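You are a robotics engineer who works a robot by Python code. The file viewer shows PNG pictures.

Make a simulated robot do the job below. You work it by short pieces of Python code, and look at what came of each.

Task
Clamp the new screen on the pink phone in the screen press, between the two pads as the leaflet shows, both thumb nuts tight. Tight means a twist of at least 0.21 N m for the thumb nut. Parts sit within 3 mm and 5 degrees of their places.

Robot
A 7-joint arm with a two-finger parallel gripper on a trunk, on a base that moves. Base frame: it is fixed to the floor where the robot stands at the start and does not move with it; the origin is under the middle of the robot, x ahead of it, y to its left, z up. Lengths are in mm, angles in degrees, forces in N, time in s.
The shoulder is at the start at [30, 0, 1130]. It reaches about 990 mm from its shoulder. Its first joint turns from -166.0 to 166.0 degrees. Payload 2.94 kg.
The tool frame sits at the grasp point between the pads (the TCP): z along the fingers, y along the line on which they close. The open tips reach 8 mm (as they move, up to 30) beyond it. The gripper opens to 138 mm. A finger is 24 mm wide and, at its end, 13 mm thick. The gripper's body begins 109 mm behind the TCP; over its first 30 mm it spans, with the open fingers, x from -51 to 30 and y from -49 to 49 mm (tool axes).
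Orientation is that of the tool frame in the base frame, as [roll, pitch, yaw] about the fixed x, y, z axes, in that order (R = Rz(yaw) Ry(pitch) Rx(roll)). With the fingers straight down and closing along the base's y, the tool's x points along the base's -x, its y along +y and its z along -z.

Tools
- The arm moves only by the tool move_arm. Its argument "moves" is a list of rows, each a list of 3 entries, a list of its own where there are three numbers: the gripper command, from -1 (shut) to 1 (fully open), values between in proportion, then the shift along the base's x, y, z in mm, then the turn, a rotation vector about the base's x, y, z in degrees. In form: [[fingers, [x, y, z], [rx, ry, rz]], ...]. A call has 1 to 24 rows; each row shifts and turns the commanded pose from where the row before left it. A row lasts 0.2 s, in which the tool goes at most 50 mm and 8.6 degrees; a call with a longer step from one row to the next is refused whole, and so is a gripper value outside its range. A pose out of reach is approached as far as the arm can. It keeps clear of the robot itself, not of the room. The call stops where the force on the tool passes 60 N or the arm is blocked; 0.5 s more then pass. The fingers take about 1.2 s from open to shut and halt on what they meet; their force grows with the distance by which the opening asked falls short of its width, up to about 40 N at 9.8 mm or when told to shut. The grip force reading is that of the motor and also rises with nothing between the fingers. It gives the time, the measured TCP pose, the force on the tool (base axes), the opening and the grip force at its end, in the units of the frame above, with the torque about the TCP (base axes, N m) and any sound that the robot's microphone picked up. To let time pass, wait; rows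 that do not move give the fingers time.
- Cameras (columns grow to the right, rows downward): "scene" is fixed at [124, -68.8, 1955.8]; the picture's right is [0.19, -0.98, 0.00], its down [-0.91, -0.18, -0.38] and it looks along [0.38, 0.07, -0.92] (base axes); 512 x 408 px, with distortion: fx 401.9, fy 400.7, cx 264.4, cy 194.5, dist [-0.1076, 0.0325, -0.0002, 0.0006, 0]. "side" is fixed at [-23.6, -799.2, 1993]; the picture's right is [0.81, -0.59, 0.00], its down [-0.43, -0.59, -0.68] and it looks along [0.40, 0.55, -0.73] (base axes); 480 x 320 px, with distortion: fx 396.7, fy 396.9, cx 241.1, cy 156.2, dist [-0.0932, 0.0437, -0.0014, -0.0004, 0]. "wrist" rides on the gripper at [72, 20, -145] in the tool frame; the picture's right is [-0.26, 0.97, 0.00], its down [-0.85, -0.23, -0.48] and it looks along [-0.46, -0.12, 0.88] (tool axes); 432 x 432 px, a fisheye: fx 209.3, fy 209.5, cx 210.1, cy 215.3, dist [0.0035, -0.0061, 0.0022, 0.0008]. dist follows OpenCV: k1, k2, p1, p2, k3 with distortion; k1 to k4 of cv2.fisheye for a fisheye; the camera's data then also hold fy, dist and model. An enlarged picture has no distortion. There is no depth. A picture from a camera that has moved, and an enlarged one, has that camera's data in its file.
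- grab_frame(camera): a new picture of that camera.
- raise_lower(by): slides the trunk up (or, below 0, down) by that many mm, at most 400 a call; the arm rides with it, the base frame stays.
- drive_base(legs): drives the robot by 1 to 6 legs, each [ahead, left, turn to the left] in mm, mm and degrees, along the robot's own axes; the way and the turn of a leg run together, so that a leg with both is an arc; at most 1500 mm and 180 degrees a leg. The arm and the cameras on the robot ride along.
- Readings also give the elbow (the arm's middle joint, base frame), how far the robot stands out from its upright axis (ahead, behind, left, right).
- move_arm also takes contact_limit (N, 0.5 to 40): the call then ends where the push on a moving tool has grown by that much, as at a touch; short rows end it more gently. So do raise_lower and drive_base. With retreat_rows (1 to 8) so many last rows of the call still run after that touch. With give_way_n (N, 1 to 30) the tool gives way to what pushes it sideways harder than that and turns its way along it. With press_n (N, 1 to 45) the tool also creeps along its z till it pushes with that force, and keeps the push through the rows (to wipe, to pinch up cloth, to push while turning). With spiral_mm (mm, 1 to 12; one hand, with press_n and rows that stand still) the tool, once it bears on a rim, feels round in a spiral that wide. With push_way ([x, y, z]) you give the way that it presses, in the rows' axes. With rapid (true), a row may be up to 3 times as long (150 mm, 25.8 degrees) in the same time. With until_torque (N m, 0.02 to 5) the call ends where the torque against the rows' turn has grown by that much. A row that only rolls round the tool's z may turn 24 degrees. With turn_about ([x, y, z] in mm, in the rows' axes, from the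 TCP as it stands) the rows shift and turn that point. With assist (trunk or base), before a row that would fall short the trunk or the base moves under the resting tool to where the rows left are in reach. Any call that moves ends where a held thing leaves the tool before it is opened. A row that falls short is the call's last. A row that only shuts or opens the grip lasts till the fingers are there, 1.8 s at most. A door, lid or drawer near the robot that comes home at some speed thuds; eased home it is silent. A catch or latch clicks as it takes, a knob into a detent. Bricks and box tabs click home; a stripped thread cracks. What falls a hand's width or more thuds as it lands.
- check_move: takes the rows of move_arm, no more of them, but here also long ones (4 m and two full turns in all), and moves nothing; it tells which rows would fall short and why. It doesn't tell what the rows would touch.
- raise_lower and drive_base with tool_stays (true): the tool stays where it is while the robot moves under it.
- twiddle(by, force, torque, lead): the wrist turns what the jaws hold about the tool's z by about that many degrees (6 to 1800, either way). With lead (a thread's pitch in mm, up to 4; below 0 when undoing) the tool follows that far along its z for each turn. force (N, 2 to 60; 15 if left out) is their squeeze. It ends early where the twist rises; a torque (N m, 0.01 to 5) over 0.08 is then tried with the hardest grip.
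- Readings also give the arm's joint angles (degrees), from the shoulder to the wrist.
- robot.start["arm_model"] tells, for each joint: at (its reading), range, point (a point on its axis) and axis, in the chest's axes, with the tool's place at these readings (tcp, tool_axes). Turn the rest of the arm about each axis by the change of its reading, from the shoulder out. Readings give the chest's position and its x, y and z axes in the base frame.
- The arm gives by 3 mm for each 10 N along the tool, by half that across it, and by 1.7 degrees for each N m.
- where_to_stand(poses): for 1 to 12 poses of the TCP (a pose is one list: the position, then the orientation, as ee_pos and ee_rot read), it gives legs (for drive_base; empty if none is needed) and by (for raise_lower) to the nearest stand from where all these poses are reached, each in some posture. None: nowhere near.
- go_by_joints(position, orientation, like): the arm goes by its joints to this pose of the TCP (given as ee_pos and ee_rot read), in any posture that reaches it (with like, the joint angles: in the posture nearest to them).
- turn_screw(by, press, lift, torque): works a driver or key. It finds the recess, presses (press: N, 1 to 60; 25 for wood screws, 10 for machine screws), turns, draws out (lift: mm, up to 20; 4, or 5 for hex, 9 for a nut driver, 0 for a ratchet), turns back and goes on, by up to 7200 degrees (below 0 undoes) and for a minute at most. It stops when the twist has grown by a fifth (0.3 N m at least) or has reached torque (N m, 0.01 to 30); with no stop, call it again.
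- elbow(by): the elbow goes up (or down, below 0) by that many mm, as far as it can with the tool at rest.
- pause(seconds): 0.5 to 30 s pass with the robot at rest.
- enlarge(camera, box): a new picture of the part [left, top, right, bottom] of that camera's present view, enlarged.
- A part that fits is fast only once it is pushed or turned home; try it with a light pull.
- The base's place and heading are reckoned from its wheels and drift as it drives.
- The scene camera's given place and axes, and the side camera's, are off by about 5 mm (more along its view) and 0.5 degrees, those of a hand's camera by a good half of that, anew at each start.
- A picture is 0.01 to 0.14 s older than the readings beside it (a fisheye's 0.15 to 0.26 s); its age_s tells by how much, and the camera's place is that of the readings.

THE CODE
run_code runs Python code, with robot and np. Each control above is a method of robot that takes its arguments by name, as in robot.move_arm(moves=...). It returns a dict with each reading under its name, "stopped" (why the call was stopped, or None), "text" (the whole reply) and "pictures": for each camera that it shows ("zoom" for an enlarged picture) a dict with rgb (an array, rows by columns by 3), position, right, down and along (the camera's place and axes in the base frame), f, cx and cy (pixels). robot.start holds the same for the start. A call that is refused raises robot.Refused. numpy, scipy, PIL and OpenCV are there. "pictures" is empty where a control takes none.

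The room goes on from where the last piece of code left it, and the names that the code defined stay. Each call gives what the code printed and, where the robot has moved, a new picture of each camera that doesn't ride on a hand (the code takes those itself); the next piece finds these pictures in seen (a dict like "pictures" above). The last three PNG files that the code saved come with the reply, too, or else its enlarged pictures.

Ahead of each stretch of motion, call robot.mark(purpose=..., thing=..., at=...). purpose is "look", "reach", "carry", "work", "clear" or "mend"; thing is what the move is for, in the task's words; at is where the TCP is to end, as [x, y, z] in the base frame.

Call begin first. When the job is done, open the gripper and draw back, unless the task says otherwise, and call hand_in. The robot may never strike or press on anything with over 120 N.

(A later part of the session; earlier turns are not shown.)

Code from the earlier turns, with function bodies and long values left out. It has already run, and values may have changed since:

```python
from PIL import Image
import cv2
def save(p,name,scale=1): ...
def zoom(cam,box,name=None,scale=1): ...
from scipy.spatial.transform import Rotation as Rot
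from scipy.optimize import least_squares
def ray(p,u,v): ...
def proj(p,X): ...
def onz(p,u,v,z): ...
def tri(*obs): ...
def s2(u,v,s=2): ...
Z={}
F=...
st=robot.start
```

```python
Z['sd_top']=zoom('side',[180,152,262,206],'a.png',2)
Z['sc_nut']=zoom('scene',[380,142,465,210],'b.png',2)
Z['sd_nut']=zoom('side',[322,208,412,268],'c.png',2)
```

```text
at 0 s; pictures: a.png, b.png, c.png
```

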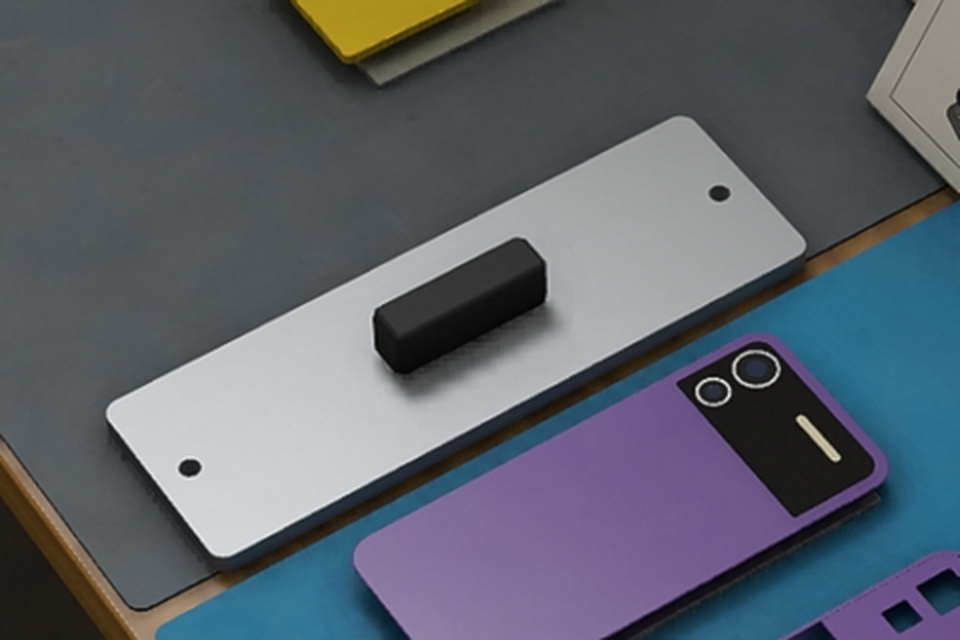

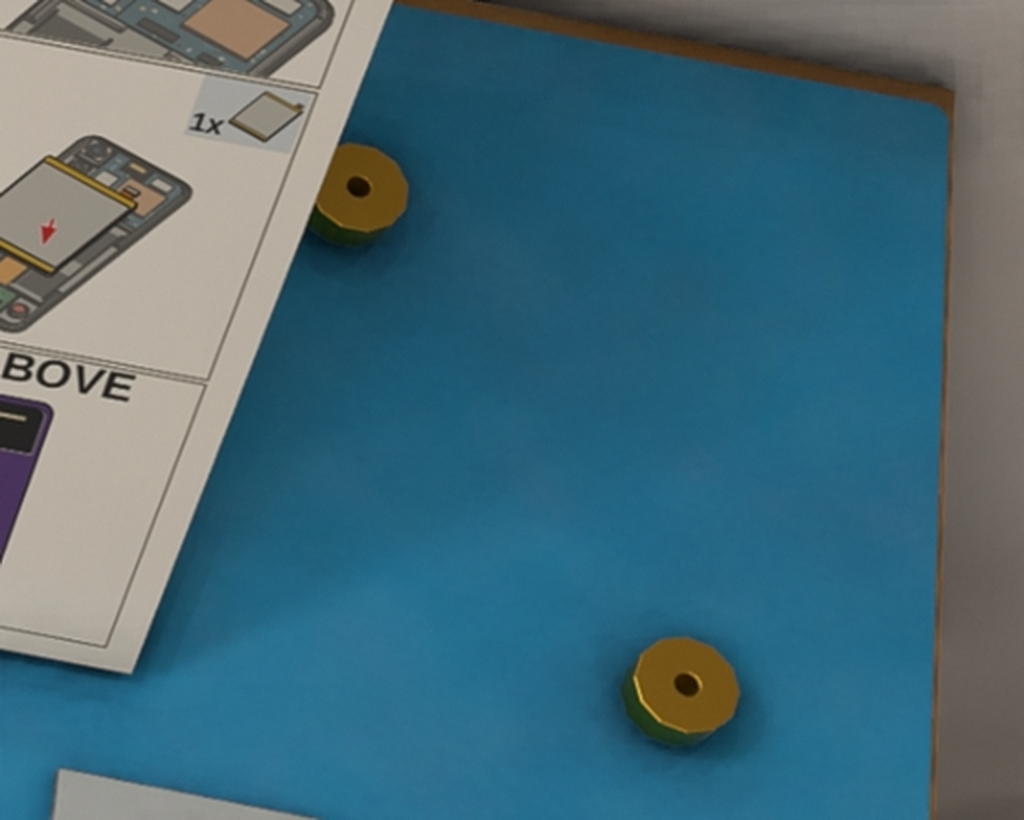

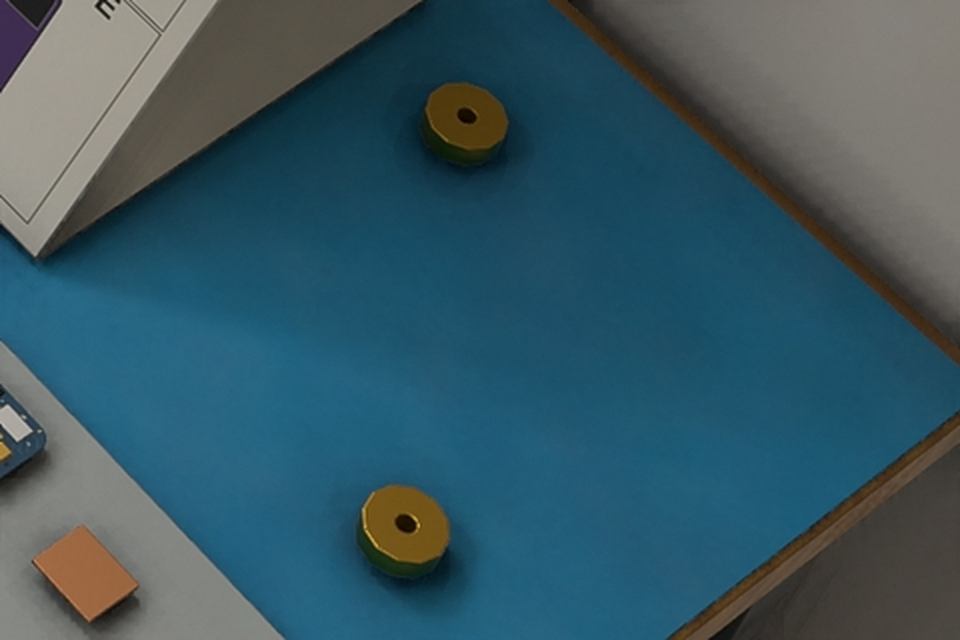

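```python
OBS={}
def ob(name,*l):
    for (z,u,v) in l: OBS.setdefault(name,{})[z]=s2(u,v)
for k,(a,b) in F.items(): ob(k,a,b)
ob('studR',('w0_press',144,583)); ob('red2',('w0_press',588,527)); ob('red3',('w0_press',582,456))
ob('bolt',('w0_press',470,607),('w0_gp',269,128),('sc_gp',484,759)); ob('boltN',('w0_press',425,264),('sd_press',206,444))
ob('cFR',('w0_press',132,656)); ob('cNR',('w0_press',66,394))
ob('cNL',('w0_press',825,226),('sd_press',100,241))
ob('bat1',('w0_gp',368,488)); ob('bat2',('w0_gp',171,522),('sd_sy',399,116)); ob('bat3',('w0_gp',140,347),('sd_sy',236,184)); ob('bat4',('w0_gp',347,309),('sd_sy',154,91))
ob('gw1',('w0_gp',568,476))
ob('pcam',('w0_gp',228,620),('sc_gp',793,224),('sd_sy',485,50),('sc_sy',85,101))
ob('scam',('w0_sy',686,597),('sc_sy',372,161),('sd_sy',608,181))
ob('tab1',('w0_sy',567,252),('sc_sy',263,592),('sd_sy',307,335))
ob('tab2',('w0_sy',559,218),('sc_sy',251,630),('sd_sy',281,347))
ob('tab3',('w0_sy',466,236),('sc_sy',345,649),('sd_sy',318,392))
ob('tab4',('w0_sy',476,271),('sc_sy',356,610),('sd_sy',345,379))
ob('rackNR',('w0_sy',84,290),('sc_sy',749,748),('sd_sy',483,604))
ob('rackFR',('w0_sy',231,660),('sc_sy',879,269),('sd_sy',838,430))
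ob('holeF',('sc_top',591,89),('sd_top',719,193)); ob('holeN',('sc_top',433,745),('sd_top',189,467))
ob('lens1',('sc_top',803,240),('sd_top',756,369)); ob('lens2',('sc_top',792,293),('sd_top',713,391))
ob('nutF',('sc_nut',358,186),('sd_nut',466,115)); ob('nutN',('sc_nut',686,684),('sd_nut',406,523))
ob('lfP',('sc_nut',133,673),('sd_nut',37,258))
ob('lfS',('sc_gp',494,91),('w0_gp',545,606))
ob('or1',('sc_gp',640,191),('w0_gp',372,599),('sd_press',895,102))
ob('or3',('sc_gp',719,314),('w0_gp',252,539),('sd_press',873,185),('sd_sy',398,65))
ob('or4',('sc_gp',604,290),('w0_gp',362,521),('sd_press',824,134),('sd_sy',349,14))
def camof(z): return {'sc':'scene','sd':'side'}.get(z[:2],'wrist')
CAL={c:np.zeros(6) for c in ['scene','side','wrist']}
def corr(p,c):
    R=np.stack([p['right'],p['down'],p['along']],1).astype(float)
    U,_,Vt=np.linalg.svd(R);R=U@Vt
    R2=R@Rot.from_rotvec(np.radians(c[3:6])).as_matrix()
    q=dict(p); q['position']=np.array(p['position'])+R@c[:3]; q['right'],q['down'],q['along']=R2.T
    return q
def C(z): return corr(Z[z],CAL[camof(z)])
LEVEL=[['red1','red2','red3','red4','cFR','cNR','cFL','cNL'],['bat1','bat2','bat3','bat4','or1','or3','or4','pcam'],['tab1','tab2','tab3','tab4','scam'],['holeF','holeN'],['nutF','nutN'],['studL','studR'],['bolt','boltN'],['rackNR','rackFR'],['lens1','lens2']]
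PTS={}
def BA(verbose=True,posesig=(0.3,0.05)):
    names=[n for n in OBS if len(OBS[n])>=2]
    X0=[PTS[n] if n in PTS else tri(*[(C(z),*uv) for z,uv in OBS[n].items()])[0] for n in names]
    cams=['scene','side','wrist']
    views=sorted({z.split('_')[0] for n in names for z in OBS[n] if camof(z)=='wrist'})
    zs=sorted({z for n in names for z in OBS[n]})
    sig={'scene':np.array([4,4,7,.4,.4,.4]),'side':np.array([4,4,7,.4,.4,.4]),'wrist':np.array([2,2,3,.25,.25,.25])}
    nv=len(views)
    idx={z:[i for i,n in enumerate(names) if z in OBS[n]] for z in zs}
    uv={z:np.array([OBS[names[i]][z] for i in idx[z]]) for z in zs}
    def res(x,split=False):
        cal={c:x[6*i:6*i+6] for i,c in enumerate(cams)}
        vv={v:x[18+6*i:24+6*i] for i,v in enumerate(views)}
        P=x[18+6*nv:].reshape(-1,3); out=[];d={}
        for z in zs:
            c=cal[camof(z)]+(vv[z.split('_')[0]] if camof(z)=='wrist' else 0)
            e=proj(corr(Z[z],c),P[idx[z]])-uv[z]; out.append(e.ravel()/0.6); d[z]=e
        for c in cams: out.append(cal[c]/sig[c])
        for v in views: out.append(vv[v]/np.array([posesig[0]]*3+[posesig[1]]*3))
        for g in LEVEL:
            ii=[names.index(n) for n in g if n in names]
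            if len(ii)>1: out.append((P[ii,2]-P[ii,2].mean())/0.3)
        if split: return d
        return np.concatenate(out)
    x0=np.concatenate([CAL[c] for c in cams]+[np.zeros(6*nv)]+X0)
    s=least_squares(res,x0,loss='soft_l1',f_scale=1.5)
    x=s.x
    for i,c in enumerate(cams): CAL[c]=x[6*i:6*i+6].copy()
    global VV
    VV={v:x[18+6*i:24+6*i] for i,v in enumerate(views)}
    P=x[18+6*nv:].reshape(-1,3)
    cov=np.linalg.inv(s.jac.T@s.jac); sd=np.sqrt(np.diag(cov))
    for n,X in zip(names,P): PTS[n]=X
    d=res(x,True)
    print('cost',s.cost,len(s.fun)-len(x))
    for i,c in enumerate(cams): print(c,CAL[c],sd[6*i:6*i+6])
    for v in views: print(v,VV[v])
    for z in zs:
        for i,e in zip(idx[z],d[z]):
            if np.hypot(*e)>1.6: print('  big',names[i],z,e)
    if verbose:
        for i,n in enumerate(names): print(n,P[i],sd[18+6*nv+3*i:21+6*nv+3*i])
BA()
```

```text
cost 35.33812482903287 129
scene [ 0.74 -4.71  1.63 -0.02  0.61  0.23] [2.68 3.21 3.67 0.18 0.16 0.16]
side [-0.5   0.57  0.66 -0.09  0.49 -0.24] [3.3  3.14 5.83 0.12 0.14 0.16]
wrist [-0.22 -0.73 -0.61  0.13 -0.03 -0.17] [1.94 1.97 2.78 0.16 0.19 0.17]
w0 [-0.   -0.02 -0.01  0.   -0.   -0.01]
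studL [455.31 519.98 857.64] [3.07 3.19 3.78]
studR [449.83 312.25 857.71] [2.86 2.65 3.75]
red1 [489.67 496.94 813.87] [3.21 3.23 3.98]
red2 [489.41 455.1  813.83] [3.15 3.08 3.98]
red3 [463.75 455.9  813.8 ] [3.08 3.05 3.98]
red4 [464.83 497.69 813.84] [3.14 3.2  3.98]
bolt [514.52 414.5  806.76] [3.2  3.01 4.04]
cFR [498.76 298.15 813.63] [3.07 2.78 3.96]
cNR [401.02 300.7  813.7 ] [2.81 2.66 3.95]
cFL [504.55 531.94 813.65] [3.29 3.35 3.98]
bat1 [646.15 424.8  818.07] [3.64 3.23 4.01]
bat2 [643.86 361.4  818.01] [3.57 3.09 4.  ]
bat3 [573.38 363.46 818.18] [3.31 2.98 3.99]
bat4 [575.37 426.67 818.16] [3.37 3.12 4.  ]
gw1 [660.89 488.05 814.43] [3.8  3.44 4.18]
boltN [390.6  417.81 806.75] [2.87 2.87 4.03]
cNL [407.43 534.37 813.64] [3.01 3.28 3.99]
pcam [690.67 373.27 818.12] [3.77 3.19 4.01]
scam [689.29 288.89 813.78] [3.72 3.1  3.93]
tab1 [554.36 283.76 813.93] [3.2  2.86 3.91]
tab2 [543.02 284.1  813.81] [3.17 2.84 3.91]
tab3 [542.23 257.49 813.69] [3.15 2.82 3.91]
tab4 [553.94 257.4  813.81] [3.19 2.84 3.91]
rackNR [538.09 144.66 803.96] [3.13 2.83 3.96]
rackFR [687.44 141.21 803.97] [3.7  3.08 3.98]
holeF [601.99  31.54 808.68] [3.37 2.99 3.92]
holeN [393.74  37.22 808.64] [2.74 2.73 3.91]
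lens1 [563.62 -40.69 813.77] [3.23 3.02 3.92]
lens2 [546.49 -40.2  813.84] [3.17 3.   3.92]
nutF [ 816.38 -431.92  818.05] [4.51 4.43 4.24]
nutN [ 681.22 -525.37  817.99] [4.06 4.56 4.25]
lfP [ 661.48 -381.96  807.52] [3.85 4.04 4.18]
lfS [724.06 479.34 805.53] [4.11 3.55 4.35]
or1 [692.87 420.77 818.3 ] [3.83 3.3  4.02]
or3 [658.36 385.86 817.97] [3.65 3.16 4.01]
or4 [659.45 421.36 818.16] [3.68 3.24 4.01]
at 0 s; pictures: none, as the robot has not moved
```

```python
Z['sc_all']=robot.grab_frame(camera='scene')['pictures']['scene']; save(Z['sc_all'],'a.png',2.5)
Z['sd_all']=robot.grab_frame(camera='side')['pictures']['side']; save(Z['sd_all'],'b.png',2.5)
for name,poses in dict(
 stack=[[[620,520,835],[180,0,180]],[[453,416,840],[180,0,270]],[[498,35,850],[180,0,180]],[[455,520,870],[180,0,180]]],
 nutF=[[[816,-432,838],[180,0,180]]], nutN=[[[681,-525,838],[180,0,180]]],
 nutNstud=[[[681,-525,838],[180,0,180]],[[450,312,870],[180,0,180]]]).items():
    r=robot.where_to_stand(poses=poses); print(name,r['text'])
```

```text
Traceback (most recent call last):
  File "code9", line 8, in <module>
    r=robot.where_to_stand(poses=poses); print(name,r['text'])
Refused: a pose must be a list of 6 entries
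at 0 s; pictures: a.png, b.png
```

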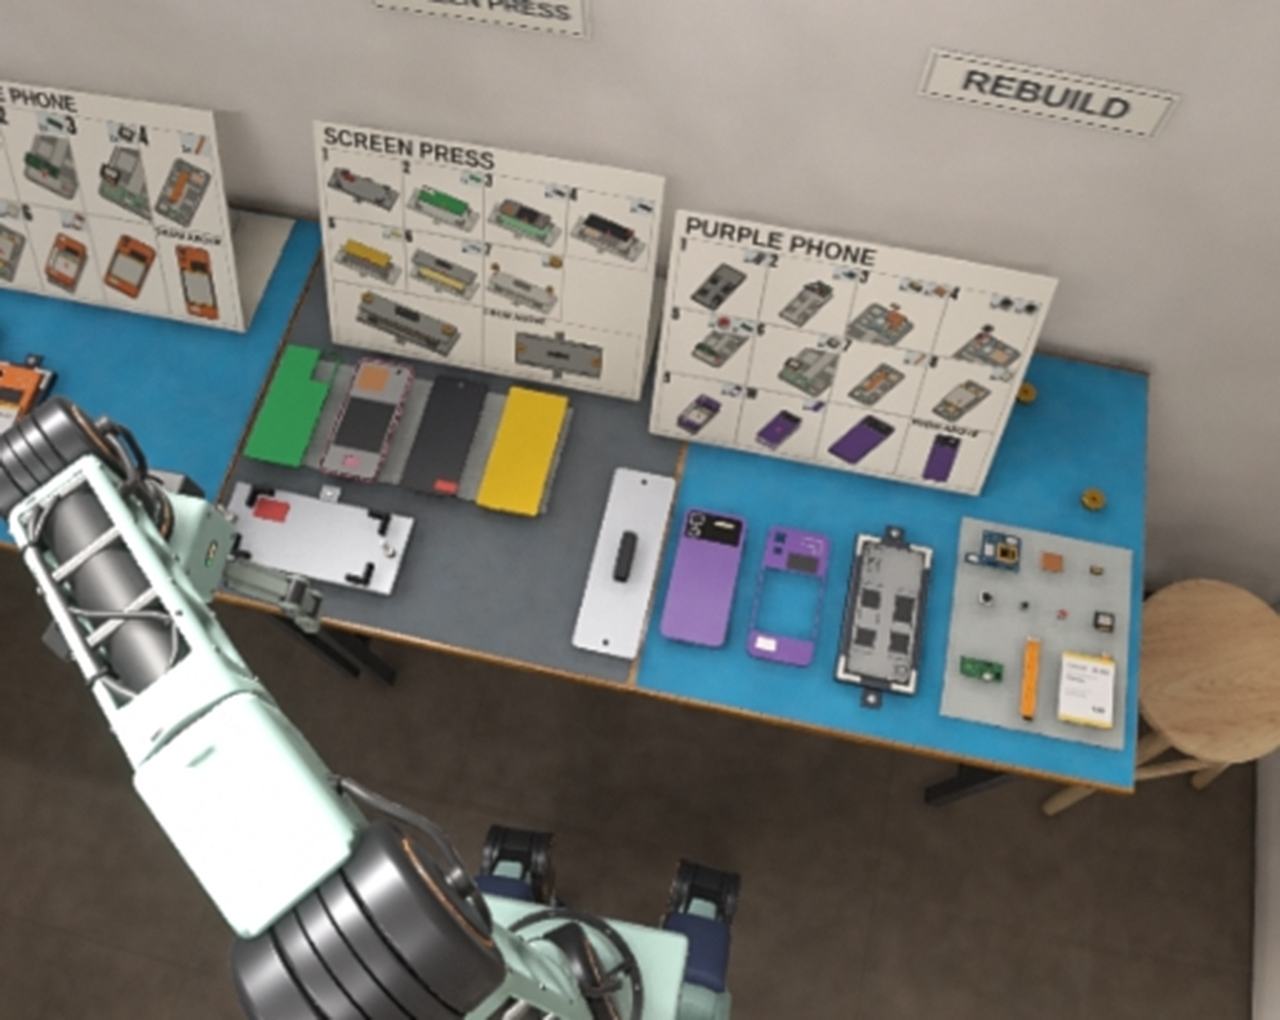

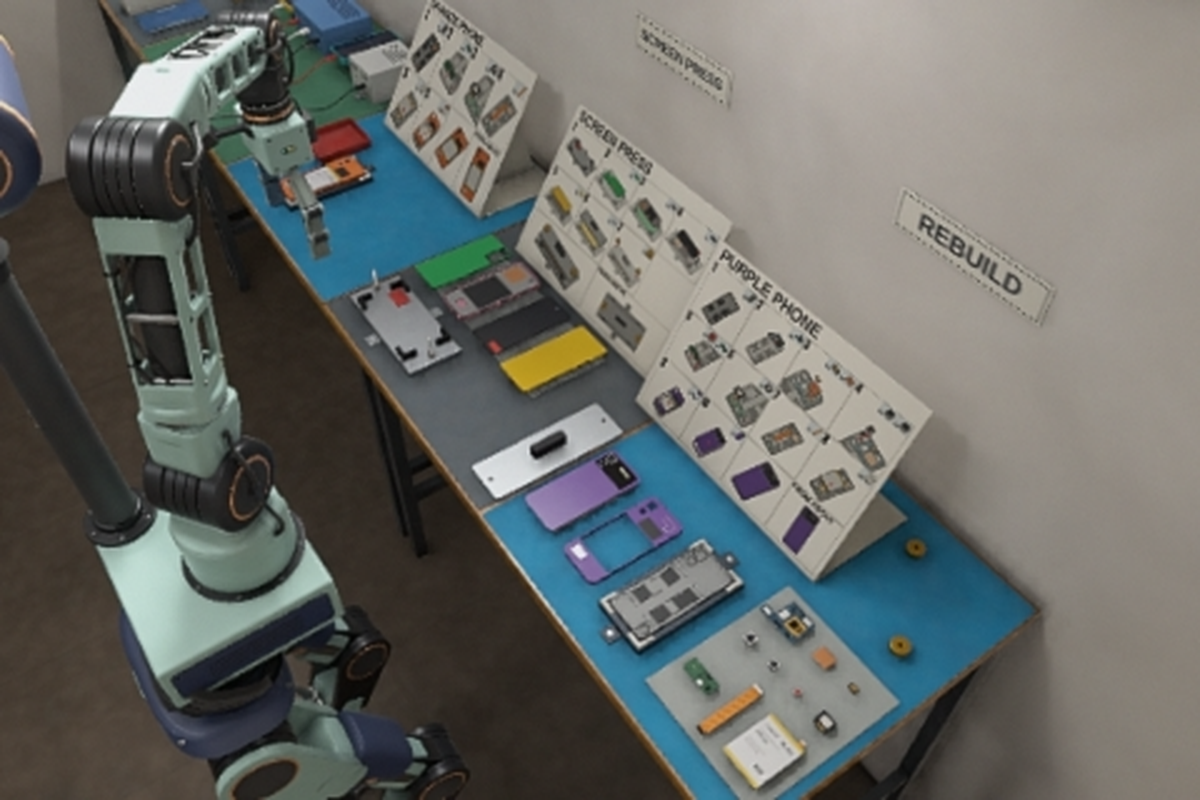

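```python
A=C('sc_all');B=C('sd_all')
def t2(a,b): return tri((A,*s2(*a,2.5)),(B,*s2(*b,2.5)))
print('purple TR',t2((1058,279),(933,410)))
print('purple TL',t2((678,210),(723,242)))
print('purple BL',t2((650,432),(637,401)))
print('press TR',t2((665,177),(731,222)))
print('press TL',t2((315,122),(580,106)))
print('orange TR',t2((213,111),(537,75)))
print('orange BR',t2((246,331),(478,217)))
print('table FR',t2((1148,373),(1041,612)))
print('table edge mid',t2((637,686),(483,512)))
print('leaflet foot back', onz(B,*s2(906,519,2.5),804))
for n,uv in dict(NR=(1133,790),e1=(400,640),e2=(900,742)).items(): print(n,onz(A,*s2(*uv,2.5),802))
for n,uv in dict(legR=(930,800),legL=(390,683),footL=(520,828),footR=(710,865),stool=(1052,810)).items(): print(n,onz(A,*s2(*uv,2.5),0),onz(A,*s2(*uv,2.5),80))
print('legL',t2((390,683),(421,556)))
print('body corner',t2((688,935),(333,585)))
for name,poses in dict(
 stack=[[620,520,835,180,0,180],[453,416,840,180,0,270],[498,35,850,180,0,180],[455,520,870,180,0,180]],
 nutF=[[816,-432,838,180,0,180]], nutN=[[681,-525,838,180,0,180]],
 nutNstud=[[681,-525,838,180,0,180],[450,312,870,180,0,180]]).items():
    r=robot.where_to_stand(poses=poses); print(name,r['text'])
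```

```text
purple TR (array([ 811.4 , -381.71, 1069.97]), [0.7133886772629774, 0.7133886772626575])
purple TL (array([ 822.77,   35.33, 1063.98]), [0.1528855558178167, 0.15288555581777036])
purple BL (array([673.52,  38.61, 804.24]), [0.1401647876902154, 0.14016478769006488])
press TR (array([ 856.59,   56.36, 1073.75]), [0.6909967796862666, 0.690996779686192])
press TL (array([ 873.18,  474.57, 1063.17]), [1.215139004164168, 1.2151390041643486])
orange TR (array([ 863.93,  597.42, 1071.01]), [1.122644649981614, 1.122644649981382])
orange BR (array([716.1 , 599.79, 812.59]), [1.5470353323343105, 1.547035332334356])
table FR (array([ 891.54, -604.79,  797.35]), [0.40411377103267276, 0.40411377103291046])
table edge mid (array([351.34,  -8.05, 810.22]), [0.7052419963021684, 0.7052419963021956])
leaflet foot back [ 852.05 -383.27  804.  ]
NR [ 333.68 -586.95  802.  ]
e1 [352.58 277.36 802.  ]
e2 [ 342.89 -314.56  802.  ]
legR [ 391.93 -554.02    0.  ] [ 381.18 -534.16   80.  ]
legL [420.11 513.59   0.  ] [408.21 489.78  80.  ]
footL [201.71 198.4    0.  ] [198.73 187.48  80.  ]
footR [ 202.53 -161.67    0.  ] [ 199.52 -157.86   80.  ]
stool [ 412.27 -789.63   -0.  ] [ 400.69 -760.14   80.  ]
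legL (array([422.3 , 516.05,  -8.82]), [0.886862263230643, 0.8868622632307496])
body corner (array([  99.35, -105.54,  974.51]), [2.2906026704362525, 2.2906026704362676])
stack legs: [[150.0, 150.0, 0.0]]
by: 0.0
nutF legs: [[375.0, -150.0, 0.0]]
by: -300.0
nutN legs: [[150.0, -300.0, 0.0]]
by: 0.0
nutNstud legs: [[150.0, -225.0, 0.0]]
by: 0.0
at 0 s; pictures: scene, side
```

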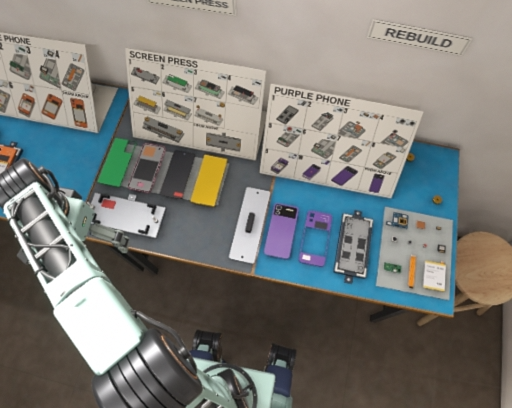

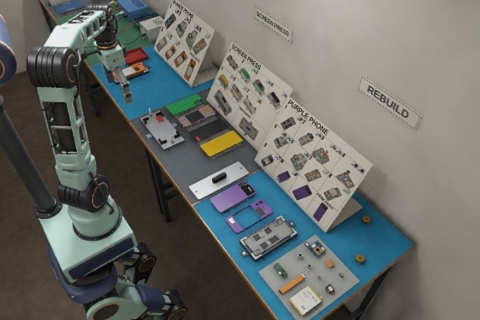

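```python
def ortho(p,x0,x1,y0,y1,z,res=0.25):
    xs=np.arange(x1,x0,-res); ys=np.arange(y1,y0,-res)
    X,Y=np.meshgrid(xs,ys,indexing='ij')
    uv=proj(p,np.stack([X,Y,np.full_like(X,z)],-1)).astype(np.float32)
    return cv2.remap(p['rgb'].astype(np.uint8),uv[...,0],uv[...,1],cv2.INTER_CUBIC)
def grid(im,x1,y1,res,step=10):
    im=im.copy();h,w=im.shape[:2]
    ov=im.copy()
    for x in np.arange(np.floor(x1/step)*step,x1-h*res,-step):
        r=int(round((x1-x)/res)); cv2.line(ov,(0,r),(w,r),(0,255,255),1); cv2.putText(im,'%d'%x,(2,r-2),0,0.4,(255,255,0),1)
    for y in np.arange(np.floor(y1/step)*step,y1-w*res,-step):
        c=int(round((y1-y)/res)); cv2.line(ov,(c,0),(c,h),(0,255,255),1); cv2.putText(im,'%d'%y,(c+2,12),0,0.4,(255,255,0),1)
    return cv2.addWeighted(im,0.8,ov,0.2,0)
Image.fromarray(grid(ortho(C('sc_gp'),515,725,345,575,814.3,0.22),725,575,0.22)).save('a.png')
Image.fromarray(grid(ortho(C('sc_sy'),515,725,130,350,814,0.22),725,350,0.22)).save('b.png')
Image.fromarray(grid(ortho(C('sd_press'),375,530,290,545,813.8,0.22),530,545,0.22)).save('c.png')
```

```text
at 0 s; pictures: a.png, b.png, c.png
```

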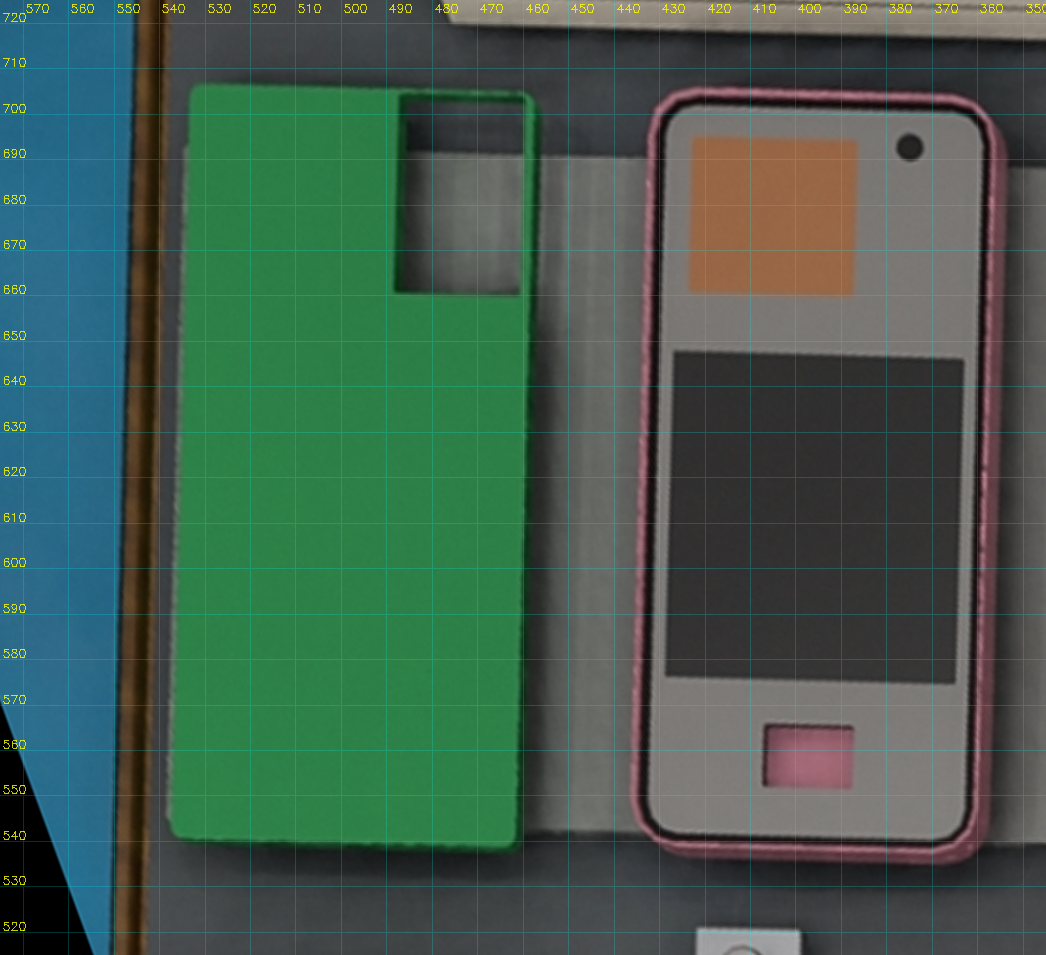

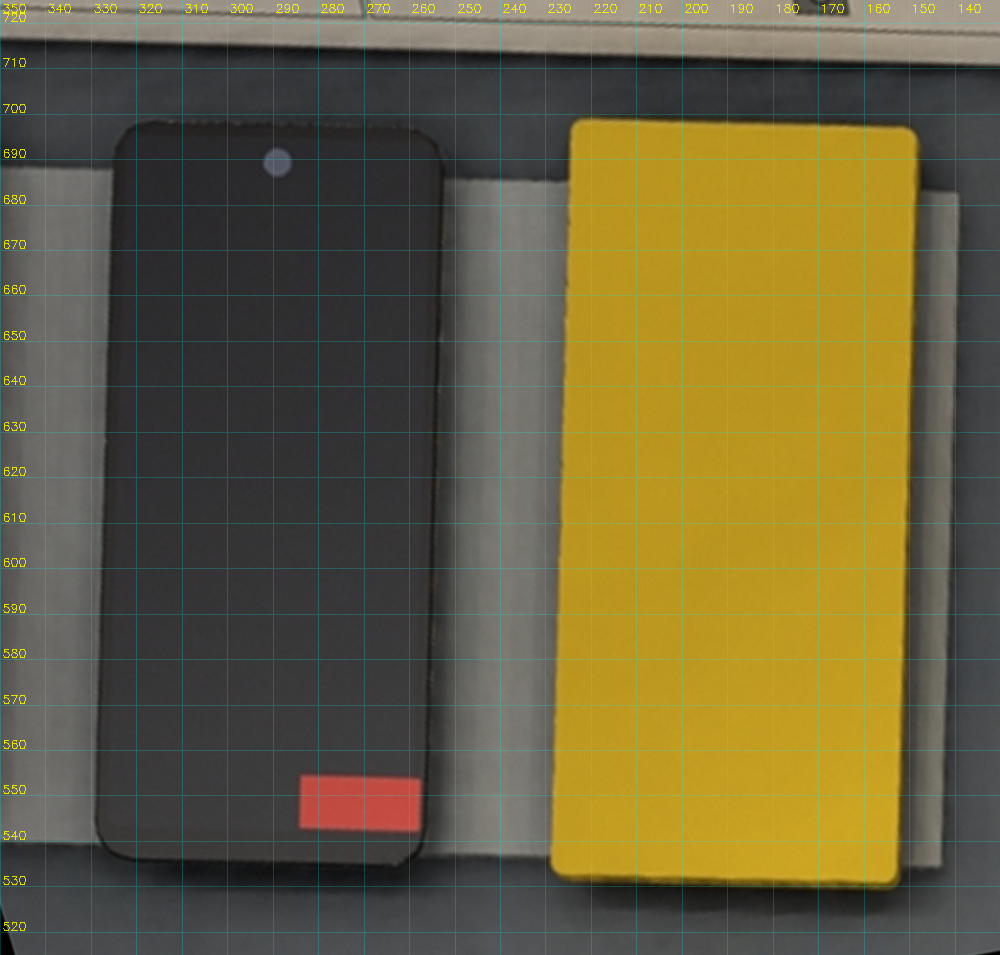

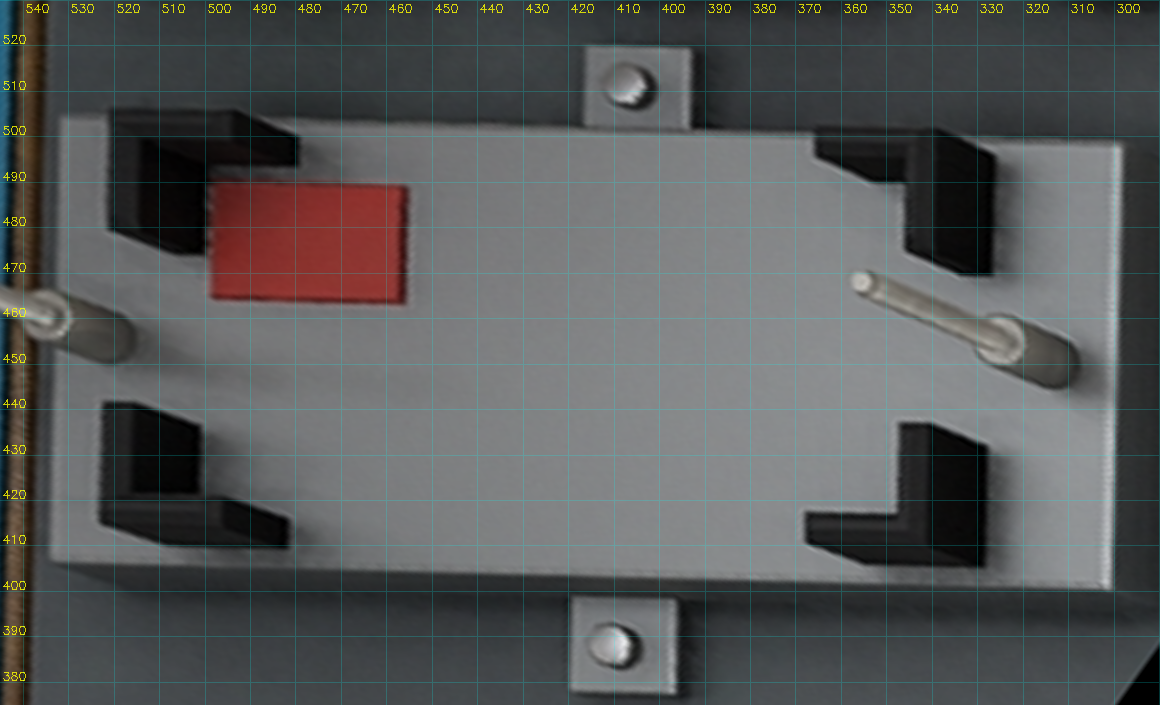

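```python
LOG=[]
def show(r):
    global cur
    cur=r; LOG.append({k:v for k,v in r.items() if k not in('pictures',)})
    print('t',r['time_s'],'pos',r['ee_pos'],'rot',r['ee_rot'],'F',r['wrist_force'],'T',r['wrist_torque'],'w',r['grip_width'],'gf',r['grip_force'],'stopped',r['stopped'])
    return r
robot.mark(purpose='reach',thing='green pad',at=[622,498,835])
r=show(robot.drive_base(legs=[[40,260,0]])); print(r['text']); print(r['pictures'].keys())
for k,p in r['pictures'].items(): print(k,{a:b for a,b in p.items() if a!='rgb'})
```

```text
t 2.9 pos [332.6, 583.9, 1157.6] rot [180.0, -0.1, 179.9] F [0.3, 0.0, -0.5] T [0.03, -0.01, 0.01] w 137.6 gf 0.0 stopped None
time_s: 2.9
ee_pos: [332.6, 583.9, 1157.6]
ee_rot: [180.0, -0.1, 179.9]
wrist_force: [0.3, 0.0, -0.5]
wrist_torque: [0.03, -0.01, 0.01]
grip_width: 137.6
grip_force: 0.0
joint angles: [-35.0, 5.8, 17.8, 99.0, -1.9, 75.5, 53.2]
elbow: [125.2, 305.7, 1487.4]
trunk travel left (down, up): [-350.0, 104.0]
robot x, y, heading: [44.5, 262.6, -0.4]
stands out: [341.0, 283.0, 418.0, 283.0]
chest position: [42.4, 258.9, 1130.4]
chest axes: [[1.0, -0.0011, 0.0002], [0.0011, 1.0, 0.0001], [-0.0002, -0.0001, 1.0]]
dict_keys([])
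at 3 s; pictures: scene, side
```

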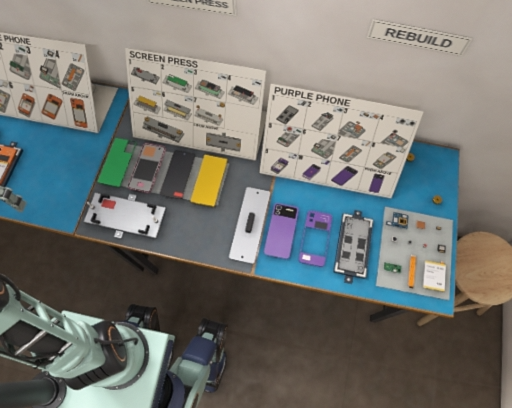

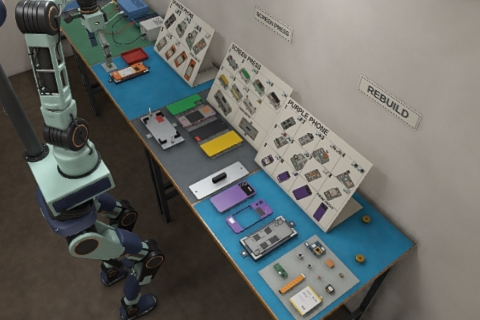

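```python
POSE={'w0':st}
def wbox(p,pts,m=6,minsz=60):
    uv=proj(p,np.array(pts,float)); lo=uv.min(0)-m; hi=uv.max(0)+m
    c=(lo+hi)/2; s=max((hi-lo).max(),minsz)/2
    c=np.clip(c,s,432-s)
    return [int(round(v)) for v in (c[0]-s,c[1]-s,c[0]+s,c[1]+s)]
def wframe(tag,name=None):
    r=robot.grab_frame(camera='wrist'); Z[tag+'_all']=r['pictures']['wrist']; POSE[tag]=cur
    if name: save(Z[tag+'_all'],name,2)
    return Z[tag+'_all']
def wz(tag,sub,pts,name=None,m=6,minsz=60):
    b=wbox(C(tag+'_all'),pts,m,minsz); Z[tag+'_'+sub]=zoom('wrist',b,name,2); return b
wframe('w1')
print(wz('w1','press',[PTS[n] for n in ['cFR','cNR','cFL','cNL','studL','studR','boltN','bolt']],'a.png'))
print(wz('w1','gp',[[706,536,814],[540,536,814],[536,358,814],[704,355,814]],'b.png'))
Z['sc_press2']=zoom('scene',[82,178,172,250],'c.png',2)
```

```text
[111, 152, 214, 255]
[147, 207, 232, 292]
at 3 s; pictures: a.png, b.png, c.png
```

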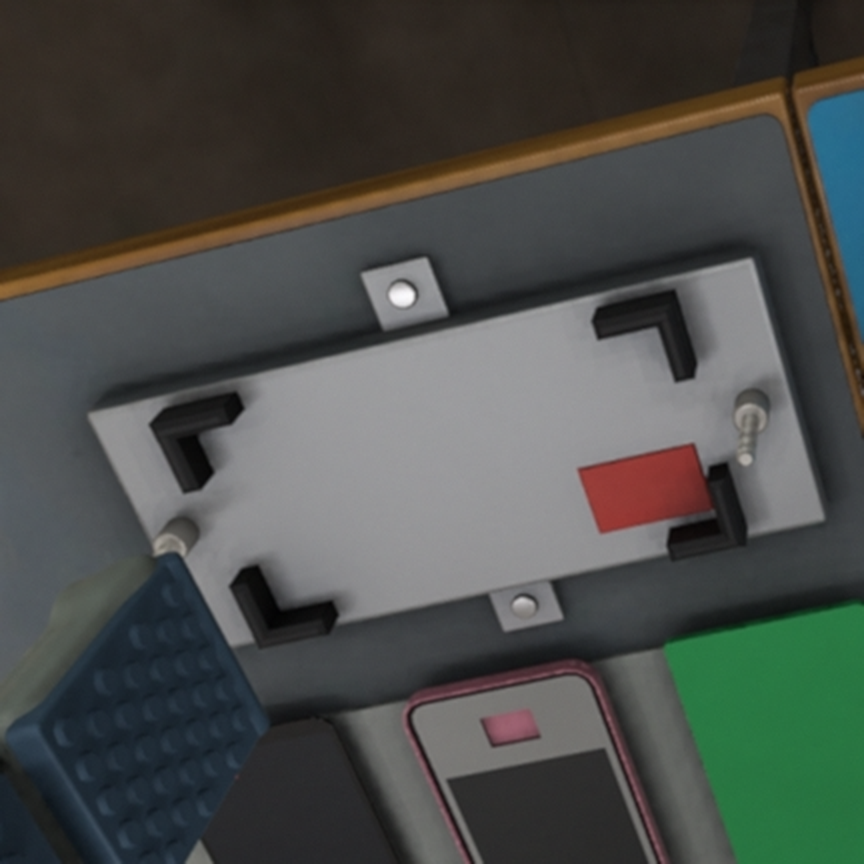

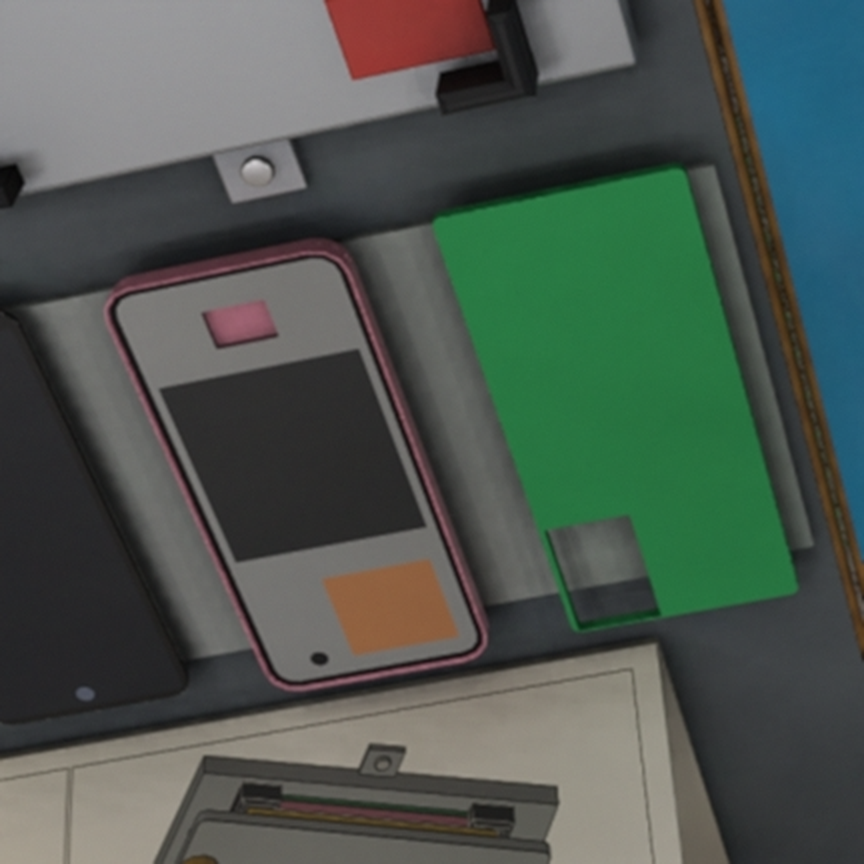

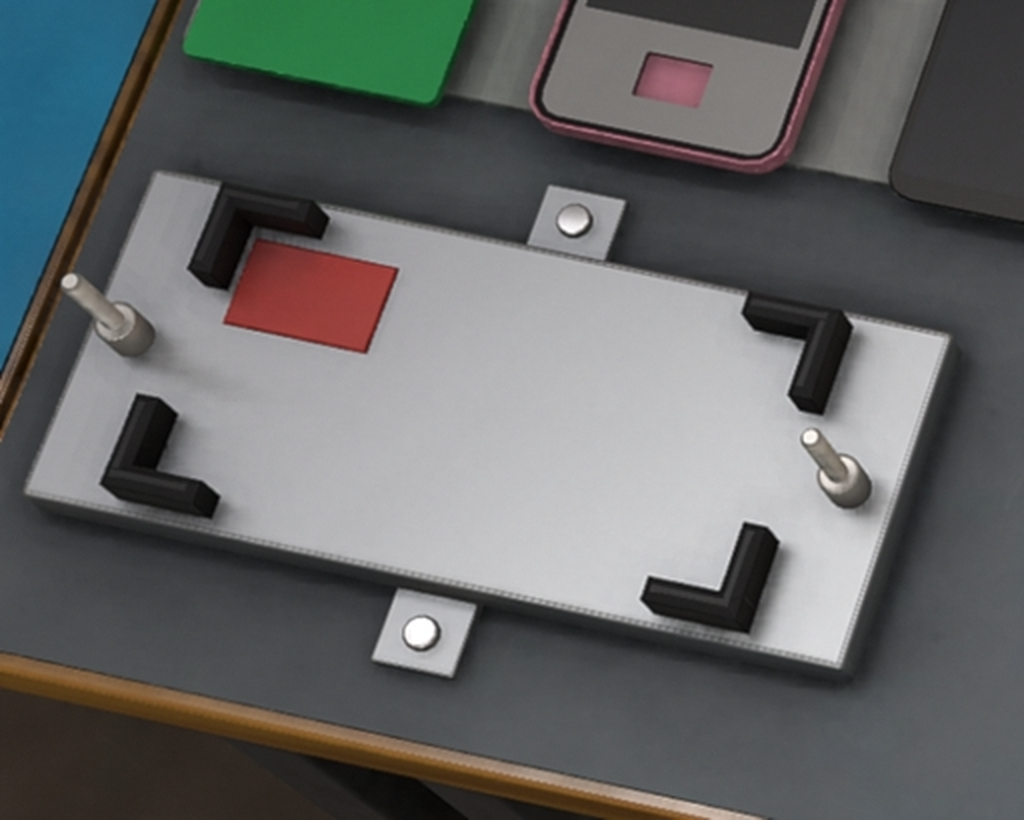

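```python
for n,uv in dict(cNR=(88,413),cNL=(753,258),cFL=(825,520),boltN=(402,293),bolt=(524,605),studL=(745,459),red1=(714,513),red2=(601,533),red3=(579,468),red4=(695,444)).items():
    if n!='red1': ob(n,('w1_press',*uv))
for n,uv in dict(bolt=(257,170),cFL=(635,64),red2=(353,80),bat1=(426,526),bat2=(237,562),bat3=(162,389),bat4=(359,350),or1=(459,637),or3=(324,578),or4=(430,560),pcam=(319,659),scam=(85,694),gw1=(631,515),lfS=(659,643)).items(): ob(n,('w1_gp',*uv))
for n,uv in dict(cNL=(25,491),cFL=(156,171),cFR=(950,335),cNR=(842,666),bolt=(574,219),boltN=(421,632),studL=(70,282),studR=(811,437),red1=(258,239),red2=(399,268),red3=(367,353),red4=(224,322)).items(): ob(n,('sc_press2',*uv))
STAND={'w0':0,'w1':1}; STANDPOS={0:(0,0),1:(42,260)}; REF=1; ST={}
def standT(p,s,t):
    if s==REF or t is None: return p
    c=np.array([*STANDPOS[s],0.]);R=Rot.from_rotvec(np.radians([t[4],t[5],t[2]])).as_matrix()
    q=dict(p); q['position']=R@(np.array(p['position'])-c-[0,0,1000])+c+[t[0],t[1],1000+t[3]]
    for k in('right','down','along'): q[k]=R@np.array(p[k])
    return q
VV={}
def C(z,vv=True):
    c=camof(z)
    if c!='wrist': return corr(Z[z],CAL[c])
    v=z.split('_')[0]; s=STAND.get(v,REF)
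    return standT(corr(Z[z],CAL[c]+(VV.get(v,0) if vv else 0)),s,ST.get(s))
def BA(verbose=True,posesig=(0.25,0.05),extra=None):
    global VV
    names=[n for n in OBS if len(OBS[n])>=2]
    X0=[PTS[n] if n in PTS else tri(*[(C(z),*uv) for z,uv in OBS[n].items()])[0] for n in names]
    cams=['scene','side','wrist']
    views=sorted({z.split('_')[0] for n in names for z in OBS[n] if camof(z)=='wrist'})
    stands=sorted({STAND.get(v,REF) for v in views}-{REF})
    zs=sorted({z for n in names for z in OBS[n]})
    sig={'scene':np.array([5,5,7,.45,.45,.45]),'side':np.array([5,5,7,.45,.45,.45]),'wrist':np.array([2,2,3,.25,.25,.25])}
    nv=len(views); ns=len(stands); o=18+6*nv+6*ns
    idx={z:[i for i,n in enumerate(names) if z in OBS[n]] for z in zs}
    uv={z:np.array([OBS[names[i]][z] for i in idx[z]]) for z in zs}
    LV=[[names.index(n) for n in g if n in names] for g in LEVEL]
    def res(x,split=False):
        cal={c:x[6*i:6*i+6] for i,c in enumerate(cams)}
        vv={v:x[18+6*i:24+6*i] for i,v in enumerate(views)}
        ss={s:x[18+6*nv+6*i:24+6*nv+6*i] for i,s in enumerate(stands)}
        P=x[o:].reshape(-1,3); out=[];d={}
        for z in zs:
            if camof(z)=='wrist':
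                v=z.split('_')[0]; s=STAND.get(v,REF); p=standT(corr(Z[z],cal['wrist']+vv[v]),s,ss.get(s))
            else: p=corr(Z[z],cal[camof(z)])
            e=proj(p,P[idx[z]])-uv[z]; out.append(e.ravel()/0.5); d[z]=e
        for c in cams: out.append(cal[c]/sig[c])
        for v in views: out.append(vv[v]/np.array([posesig[0]]*3+[posesig[1]]*3))
        for s in stands: out.append(ss[s]/np.array([6,6,.6,.3,.03,.03]))
        for ii in LV:
            if len(ii)>1: out.append((P[ii,2]-P[ii,2].mean())/0.2)
        if extra: out.append(np.atleast_1d(extra(dict(zip(names,P)))))
        if split: return d
        return np.concatenate(out)
    x0=np.concatenate([CAL[c] for c in cams]+[VV.get(v,np.zeros(6)) for v in views]+[ST.get(s,np.zeros(6)) for s in stands]+X0)
    s=least_squares(res,x0,loss='soft_l1',f_scale=2,x_scale='jac',max_nfev=40)
    x=s.x
    for i,c in enumerate(cams): CAL[c]=x[6*i:6*i+6].copy()
    VV={v:x[18+6*i:24+6*i] for i,v in enumerate(views)}
    for i,t in enumerate(stands): ST[t]=x[18+6*nv+6*i:24+6*nv+6*i]
    P=x[o:].reshape(-1,3)
    cov=np.linalg.inv(s.jac.T@s.jac); sd=np.sqrt(np.diag(cov))
    for n,X in zip(names,P): PTS[n]=X
    d=res(x,True)
    print('cost',s.cost,len(s.fun)-len(x))
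    for i,c in enumerate(cams): print(c,CAL[c],sd[6*i:6*i+6])
    for v in views: print(v,VV[v])
    for t in stands: print('stand',t,ST[t])
    for z in zs:
        for i,e in zip(idx[z],d[z]):
            if np.hypot(*e)>1.6: print('  big',names[i],z,e)
    for i,n in enumerate(names):
        if verbose is True or (verbose and n in verbose): print(n,P[i],sd[o+3*i:o+3+3*i])
KEY=['studL','studR','cFR','cNR','cFL','cNL','red3','bat1','bat3','gw1','scam','tab1','rackNR','holeF','holeN','nutF','nutN']
BA(KEY)

def Rof(rot): return Rot.from_euler('xyz',rot,degrees=True)
def Rdown(yaw): return Rof([180,0,yaw])
def gcmd(w): return float(np.clip(w/69.0-1,-1,1))
from scipy.interpolate import PchipInterpolator
def plan(wps,R1=None,g0=None,g1=None,step=38,rstep=7.0,rwin=(0,1),gwin=(0,1),p0=None,R0=None,nmin=2,smooth=25):
    """rows along a rounded polyline, eased at both ends"""
    p0=np.array(cur['ee_pos'] if p0 is None else p0,float); R0=Rof(cur['ee_rot']) if R0 is None else R0
    if R1 is None: R1=R0
    P=[p0]+[np.array(w,float) for w in wps]
    pts=[P[0]]
    for i in range(1,len(P)-1):
        a=P[i-1]-P[i];b=P[i+1]-P[i];la=np.linalg.norm(a);lb=np.linalg.norm(b)
        ra=min(smooth,la*(0.5 if i>1 else 0.7)); rb=min(smooth,lb*(0.5 if i<len(P)-2 else 0.7))
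        A_=P[i]+a/la*ra;B_=P[i]+b/lb*rb
        for t in np.linspace(0,1,12): pts.append((1-t)**2*A_+2*t*(1-t)*P[i]+t*t*B_)
    pts.append(P[-1]); pts=np.array(pts)
    s=np.r_[0,np.cumsum(np.linalg.norm(np.diff(pts,axis=0),axis=1)+1e-9)]; L=s[-1]
    rv=(R1*R0.inv()).as_rotvec()
    def ease(t,a=0.25):
        t=np.clip(t,0,1);v=1/(1-a)
        return np.where(t<a,v*t*t/(2*a),np.where(t>1-a,1-v*(1-t)**2/(2*a),v*(t-a/2)))
    for n in range(nmin,60):
        t=np.linspace(0,1,n+1);u=ease(t)
        Q=np.stack([np.interp(u*L,s,pts[:,k]) for k in range(3)],1)
        fr=ease((t-rwin[0])/(rwin[1]-rwin[0]),0.15)
        d=np.diff(Q,axis=0);dr=np.degrees(np.outer(np.diff(fr),rv))
        if np.linalg.norm(d,axis=1).max()<=step and np.linalg.norm(dr,axis=1).max()<=rstep: break
    if g1 is None: g1=g0
    fg=np.clip((t[1:]-gwin[0])/(gwin[1]-gwin[0]),0,1)
    return [[float(g0+(g1-g0)*fg[i]),[float(v) for v in d[i]],[float(v) for v in dr[i]]] for i in range(n)]
rows=plan([[600,503,915],[621,498,885]],Rdown(178.5),1,gcmd(90),step=45,smooth=40)
print(len(rows)); print(robot.check_move(moves=rows)['text'])
```

```text
cost 81.09118545432017 199
scene [-0.43 -4.66  0.33  0.06  0.7   0.29] [3.01 2.79 3.52 0.14 0.14 0.15]
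side [-0.71 -1.53 -2.24 -0.15  0.57 -0.18] [3.83 3.39 5.6  0.09 0.13 0.14]
wrist [-0.45 -0.67  0.56  0.15 -0.08 -0.2 ] [1.97 1.93 2.73 0.12 0.14 0.15]
w0 [ 0.    0.06 -0.11 -0.04  0.03  0.01]
w1 [-0.01 -0.07  0.11  0.05 -0.03 -0.02]
stand 0 [ 1.17  1.16 -0.04  0.18  0.02 -0.02]
studL [457.67 520.35 857.56] [2.63 2.23 3.38]
studR [451.89 312.54 857.56] [2.59 2.18 3.37]
red3 [465.86 455.92 813.76] [2.69 2.23 3.51]
cFR [500.91 298.35 813.58] [2.76 2.28 3.51]
cNR [403.08 300.96 813.53] [2.58 2.19 3.5 ]
cFL [507.36 532.23 813.6 ] [2.8  2.32 3.52]
bat1 [648.89 425.04 817.33] [3.12 2.47 3.53]
bat3 [576.14 363.88 817.36] [2.91 2.36 3.52]
gw1 [663.81 488.32 813.85] [3.21 2.51 3.58]
cNL [409.75 534.68 813.52] [2.61 2.25 3.51]
scam [692.12 288.96 813.01] [3.27 2.58 3.52]
tab1 [556.85 283.93 813.17] [2.87 2.38 3.51]
rackNR [540.4  144.64 803.18] [2.89 2.54 3.55]
holeF [604.12  31.05 808.28] [3.14 2.85 3.52]
holeN [395.39  37.08 808.27] [2.68 2.62 3.52]
nutF [ 818.58 -433.83  817.68] [4.23 4.44 3.72]
nutN [ 682.88 -527.26  817.64] [3.98 4.59 3.72]
13
every row is in reach
at 3 s; pictures: scene, side
```

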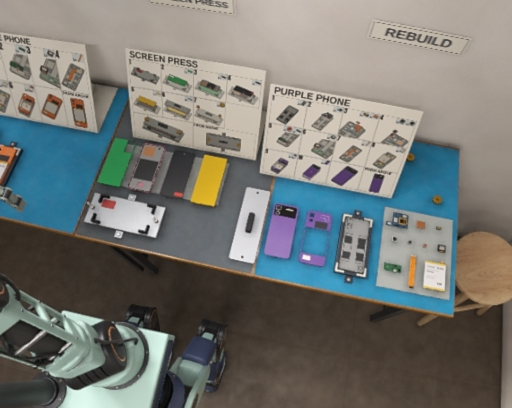

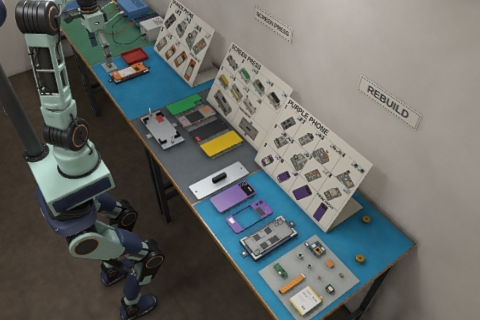

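```python
def mv(rows,**k):
    return show(robot.move_arm(moves=rows,**k))
robot.mark(purpose='reach',thing='green pad',at=[625,498,835])
rows=plan([[612,501,925],[625,498,872]],Rdown(178.5),1,gcmd(90),step=45,smooth=50,gwin=(0,0.7))
r=mv(rows); print(r['joint angles'],r['chest position'],r['pictures'].keys())
wframe('w2','a.png')
print(wz('w2','g',[[709,536,814],[542,540,814],[540,460,814],[707,455,814]],'b.png'))
print(wz('w2','p',[PTS[n] for n in ['cFL','cNL','studL','boltN','bolt']],'c.png'))
```

```text
t 6.0 pos [625.1, 499.3, 872.5] rot [-179.9, 0.0, 178.7] F [-0.2, 0.4, -0.9] T [-0.02, -0.01, 0.03] w 90.4 gf 0.0 stopped None
[-19.1, 51.6, 7.5, 75.7, -7.6, 53.3, 29.6] [42.5, 259.2, 1130.4] dict_keys([])
[116, 89, 288, 261]
[72, 0, 215, 143]
at 6 s; pictures: scene, side, a.png, b.png, c.png
```

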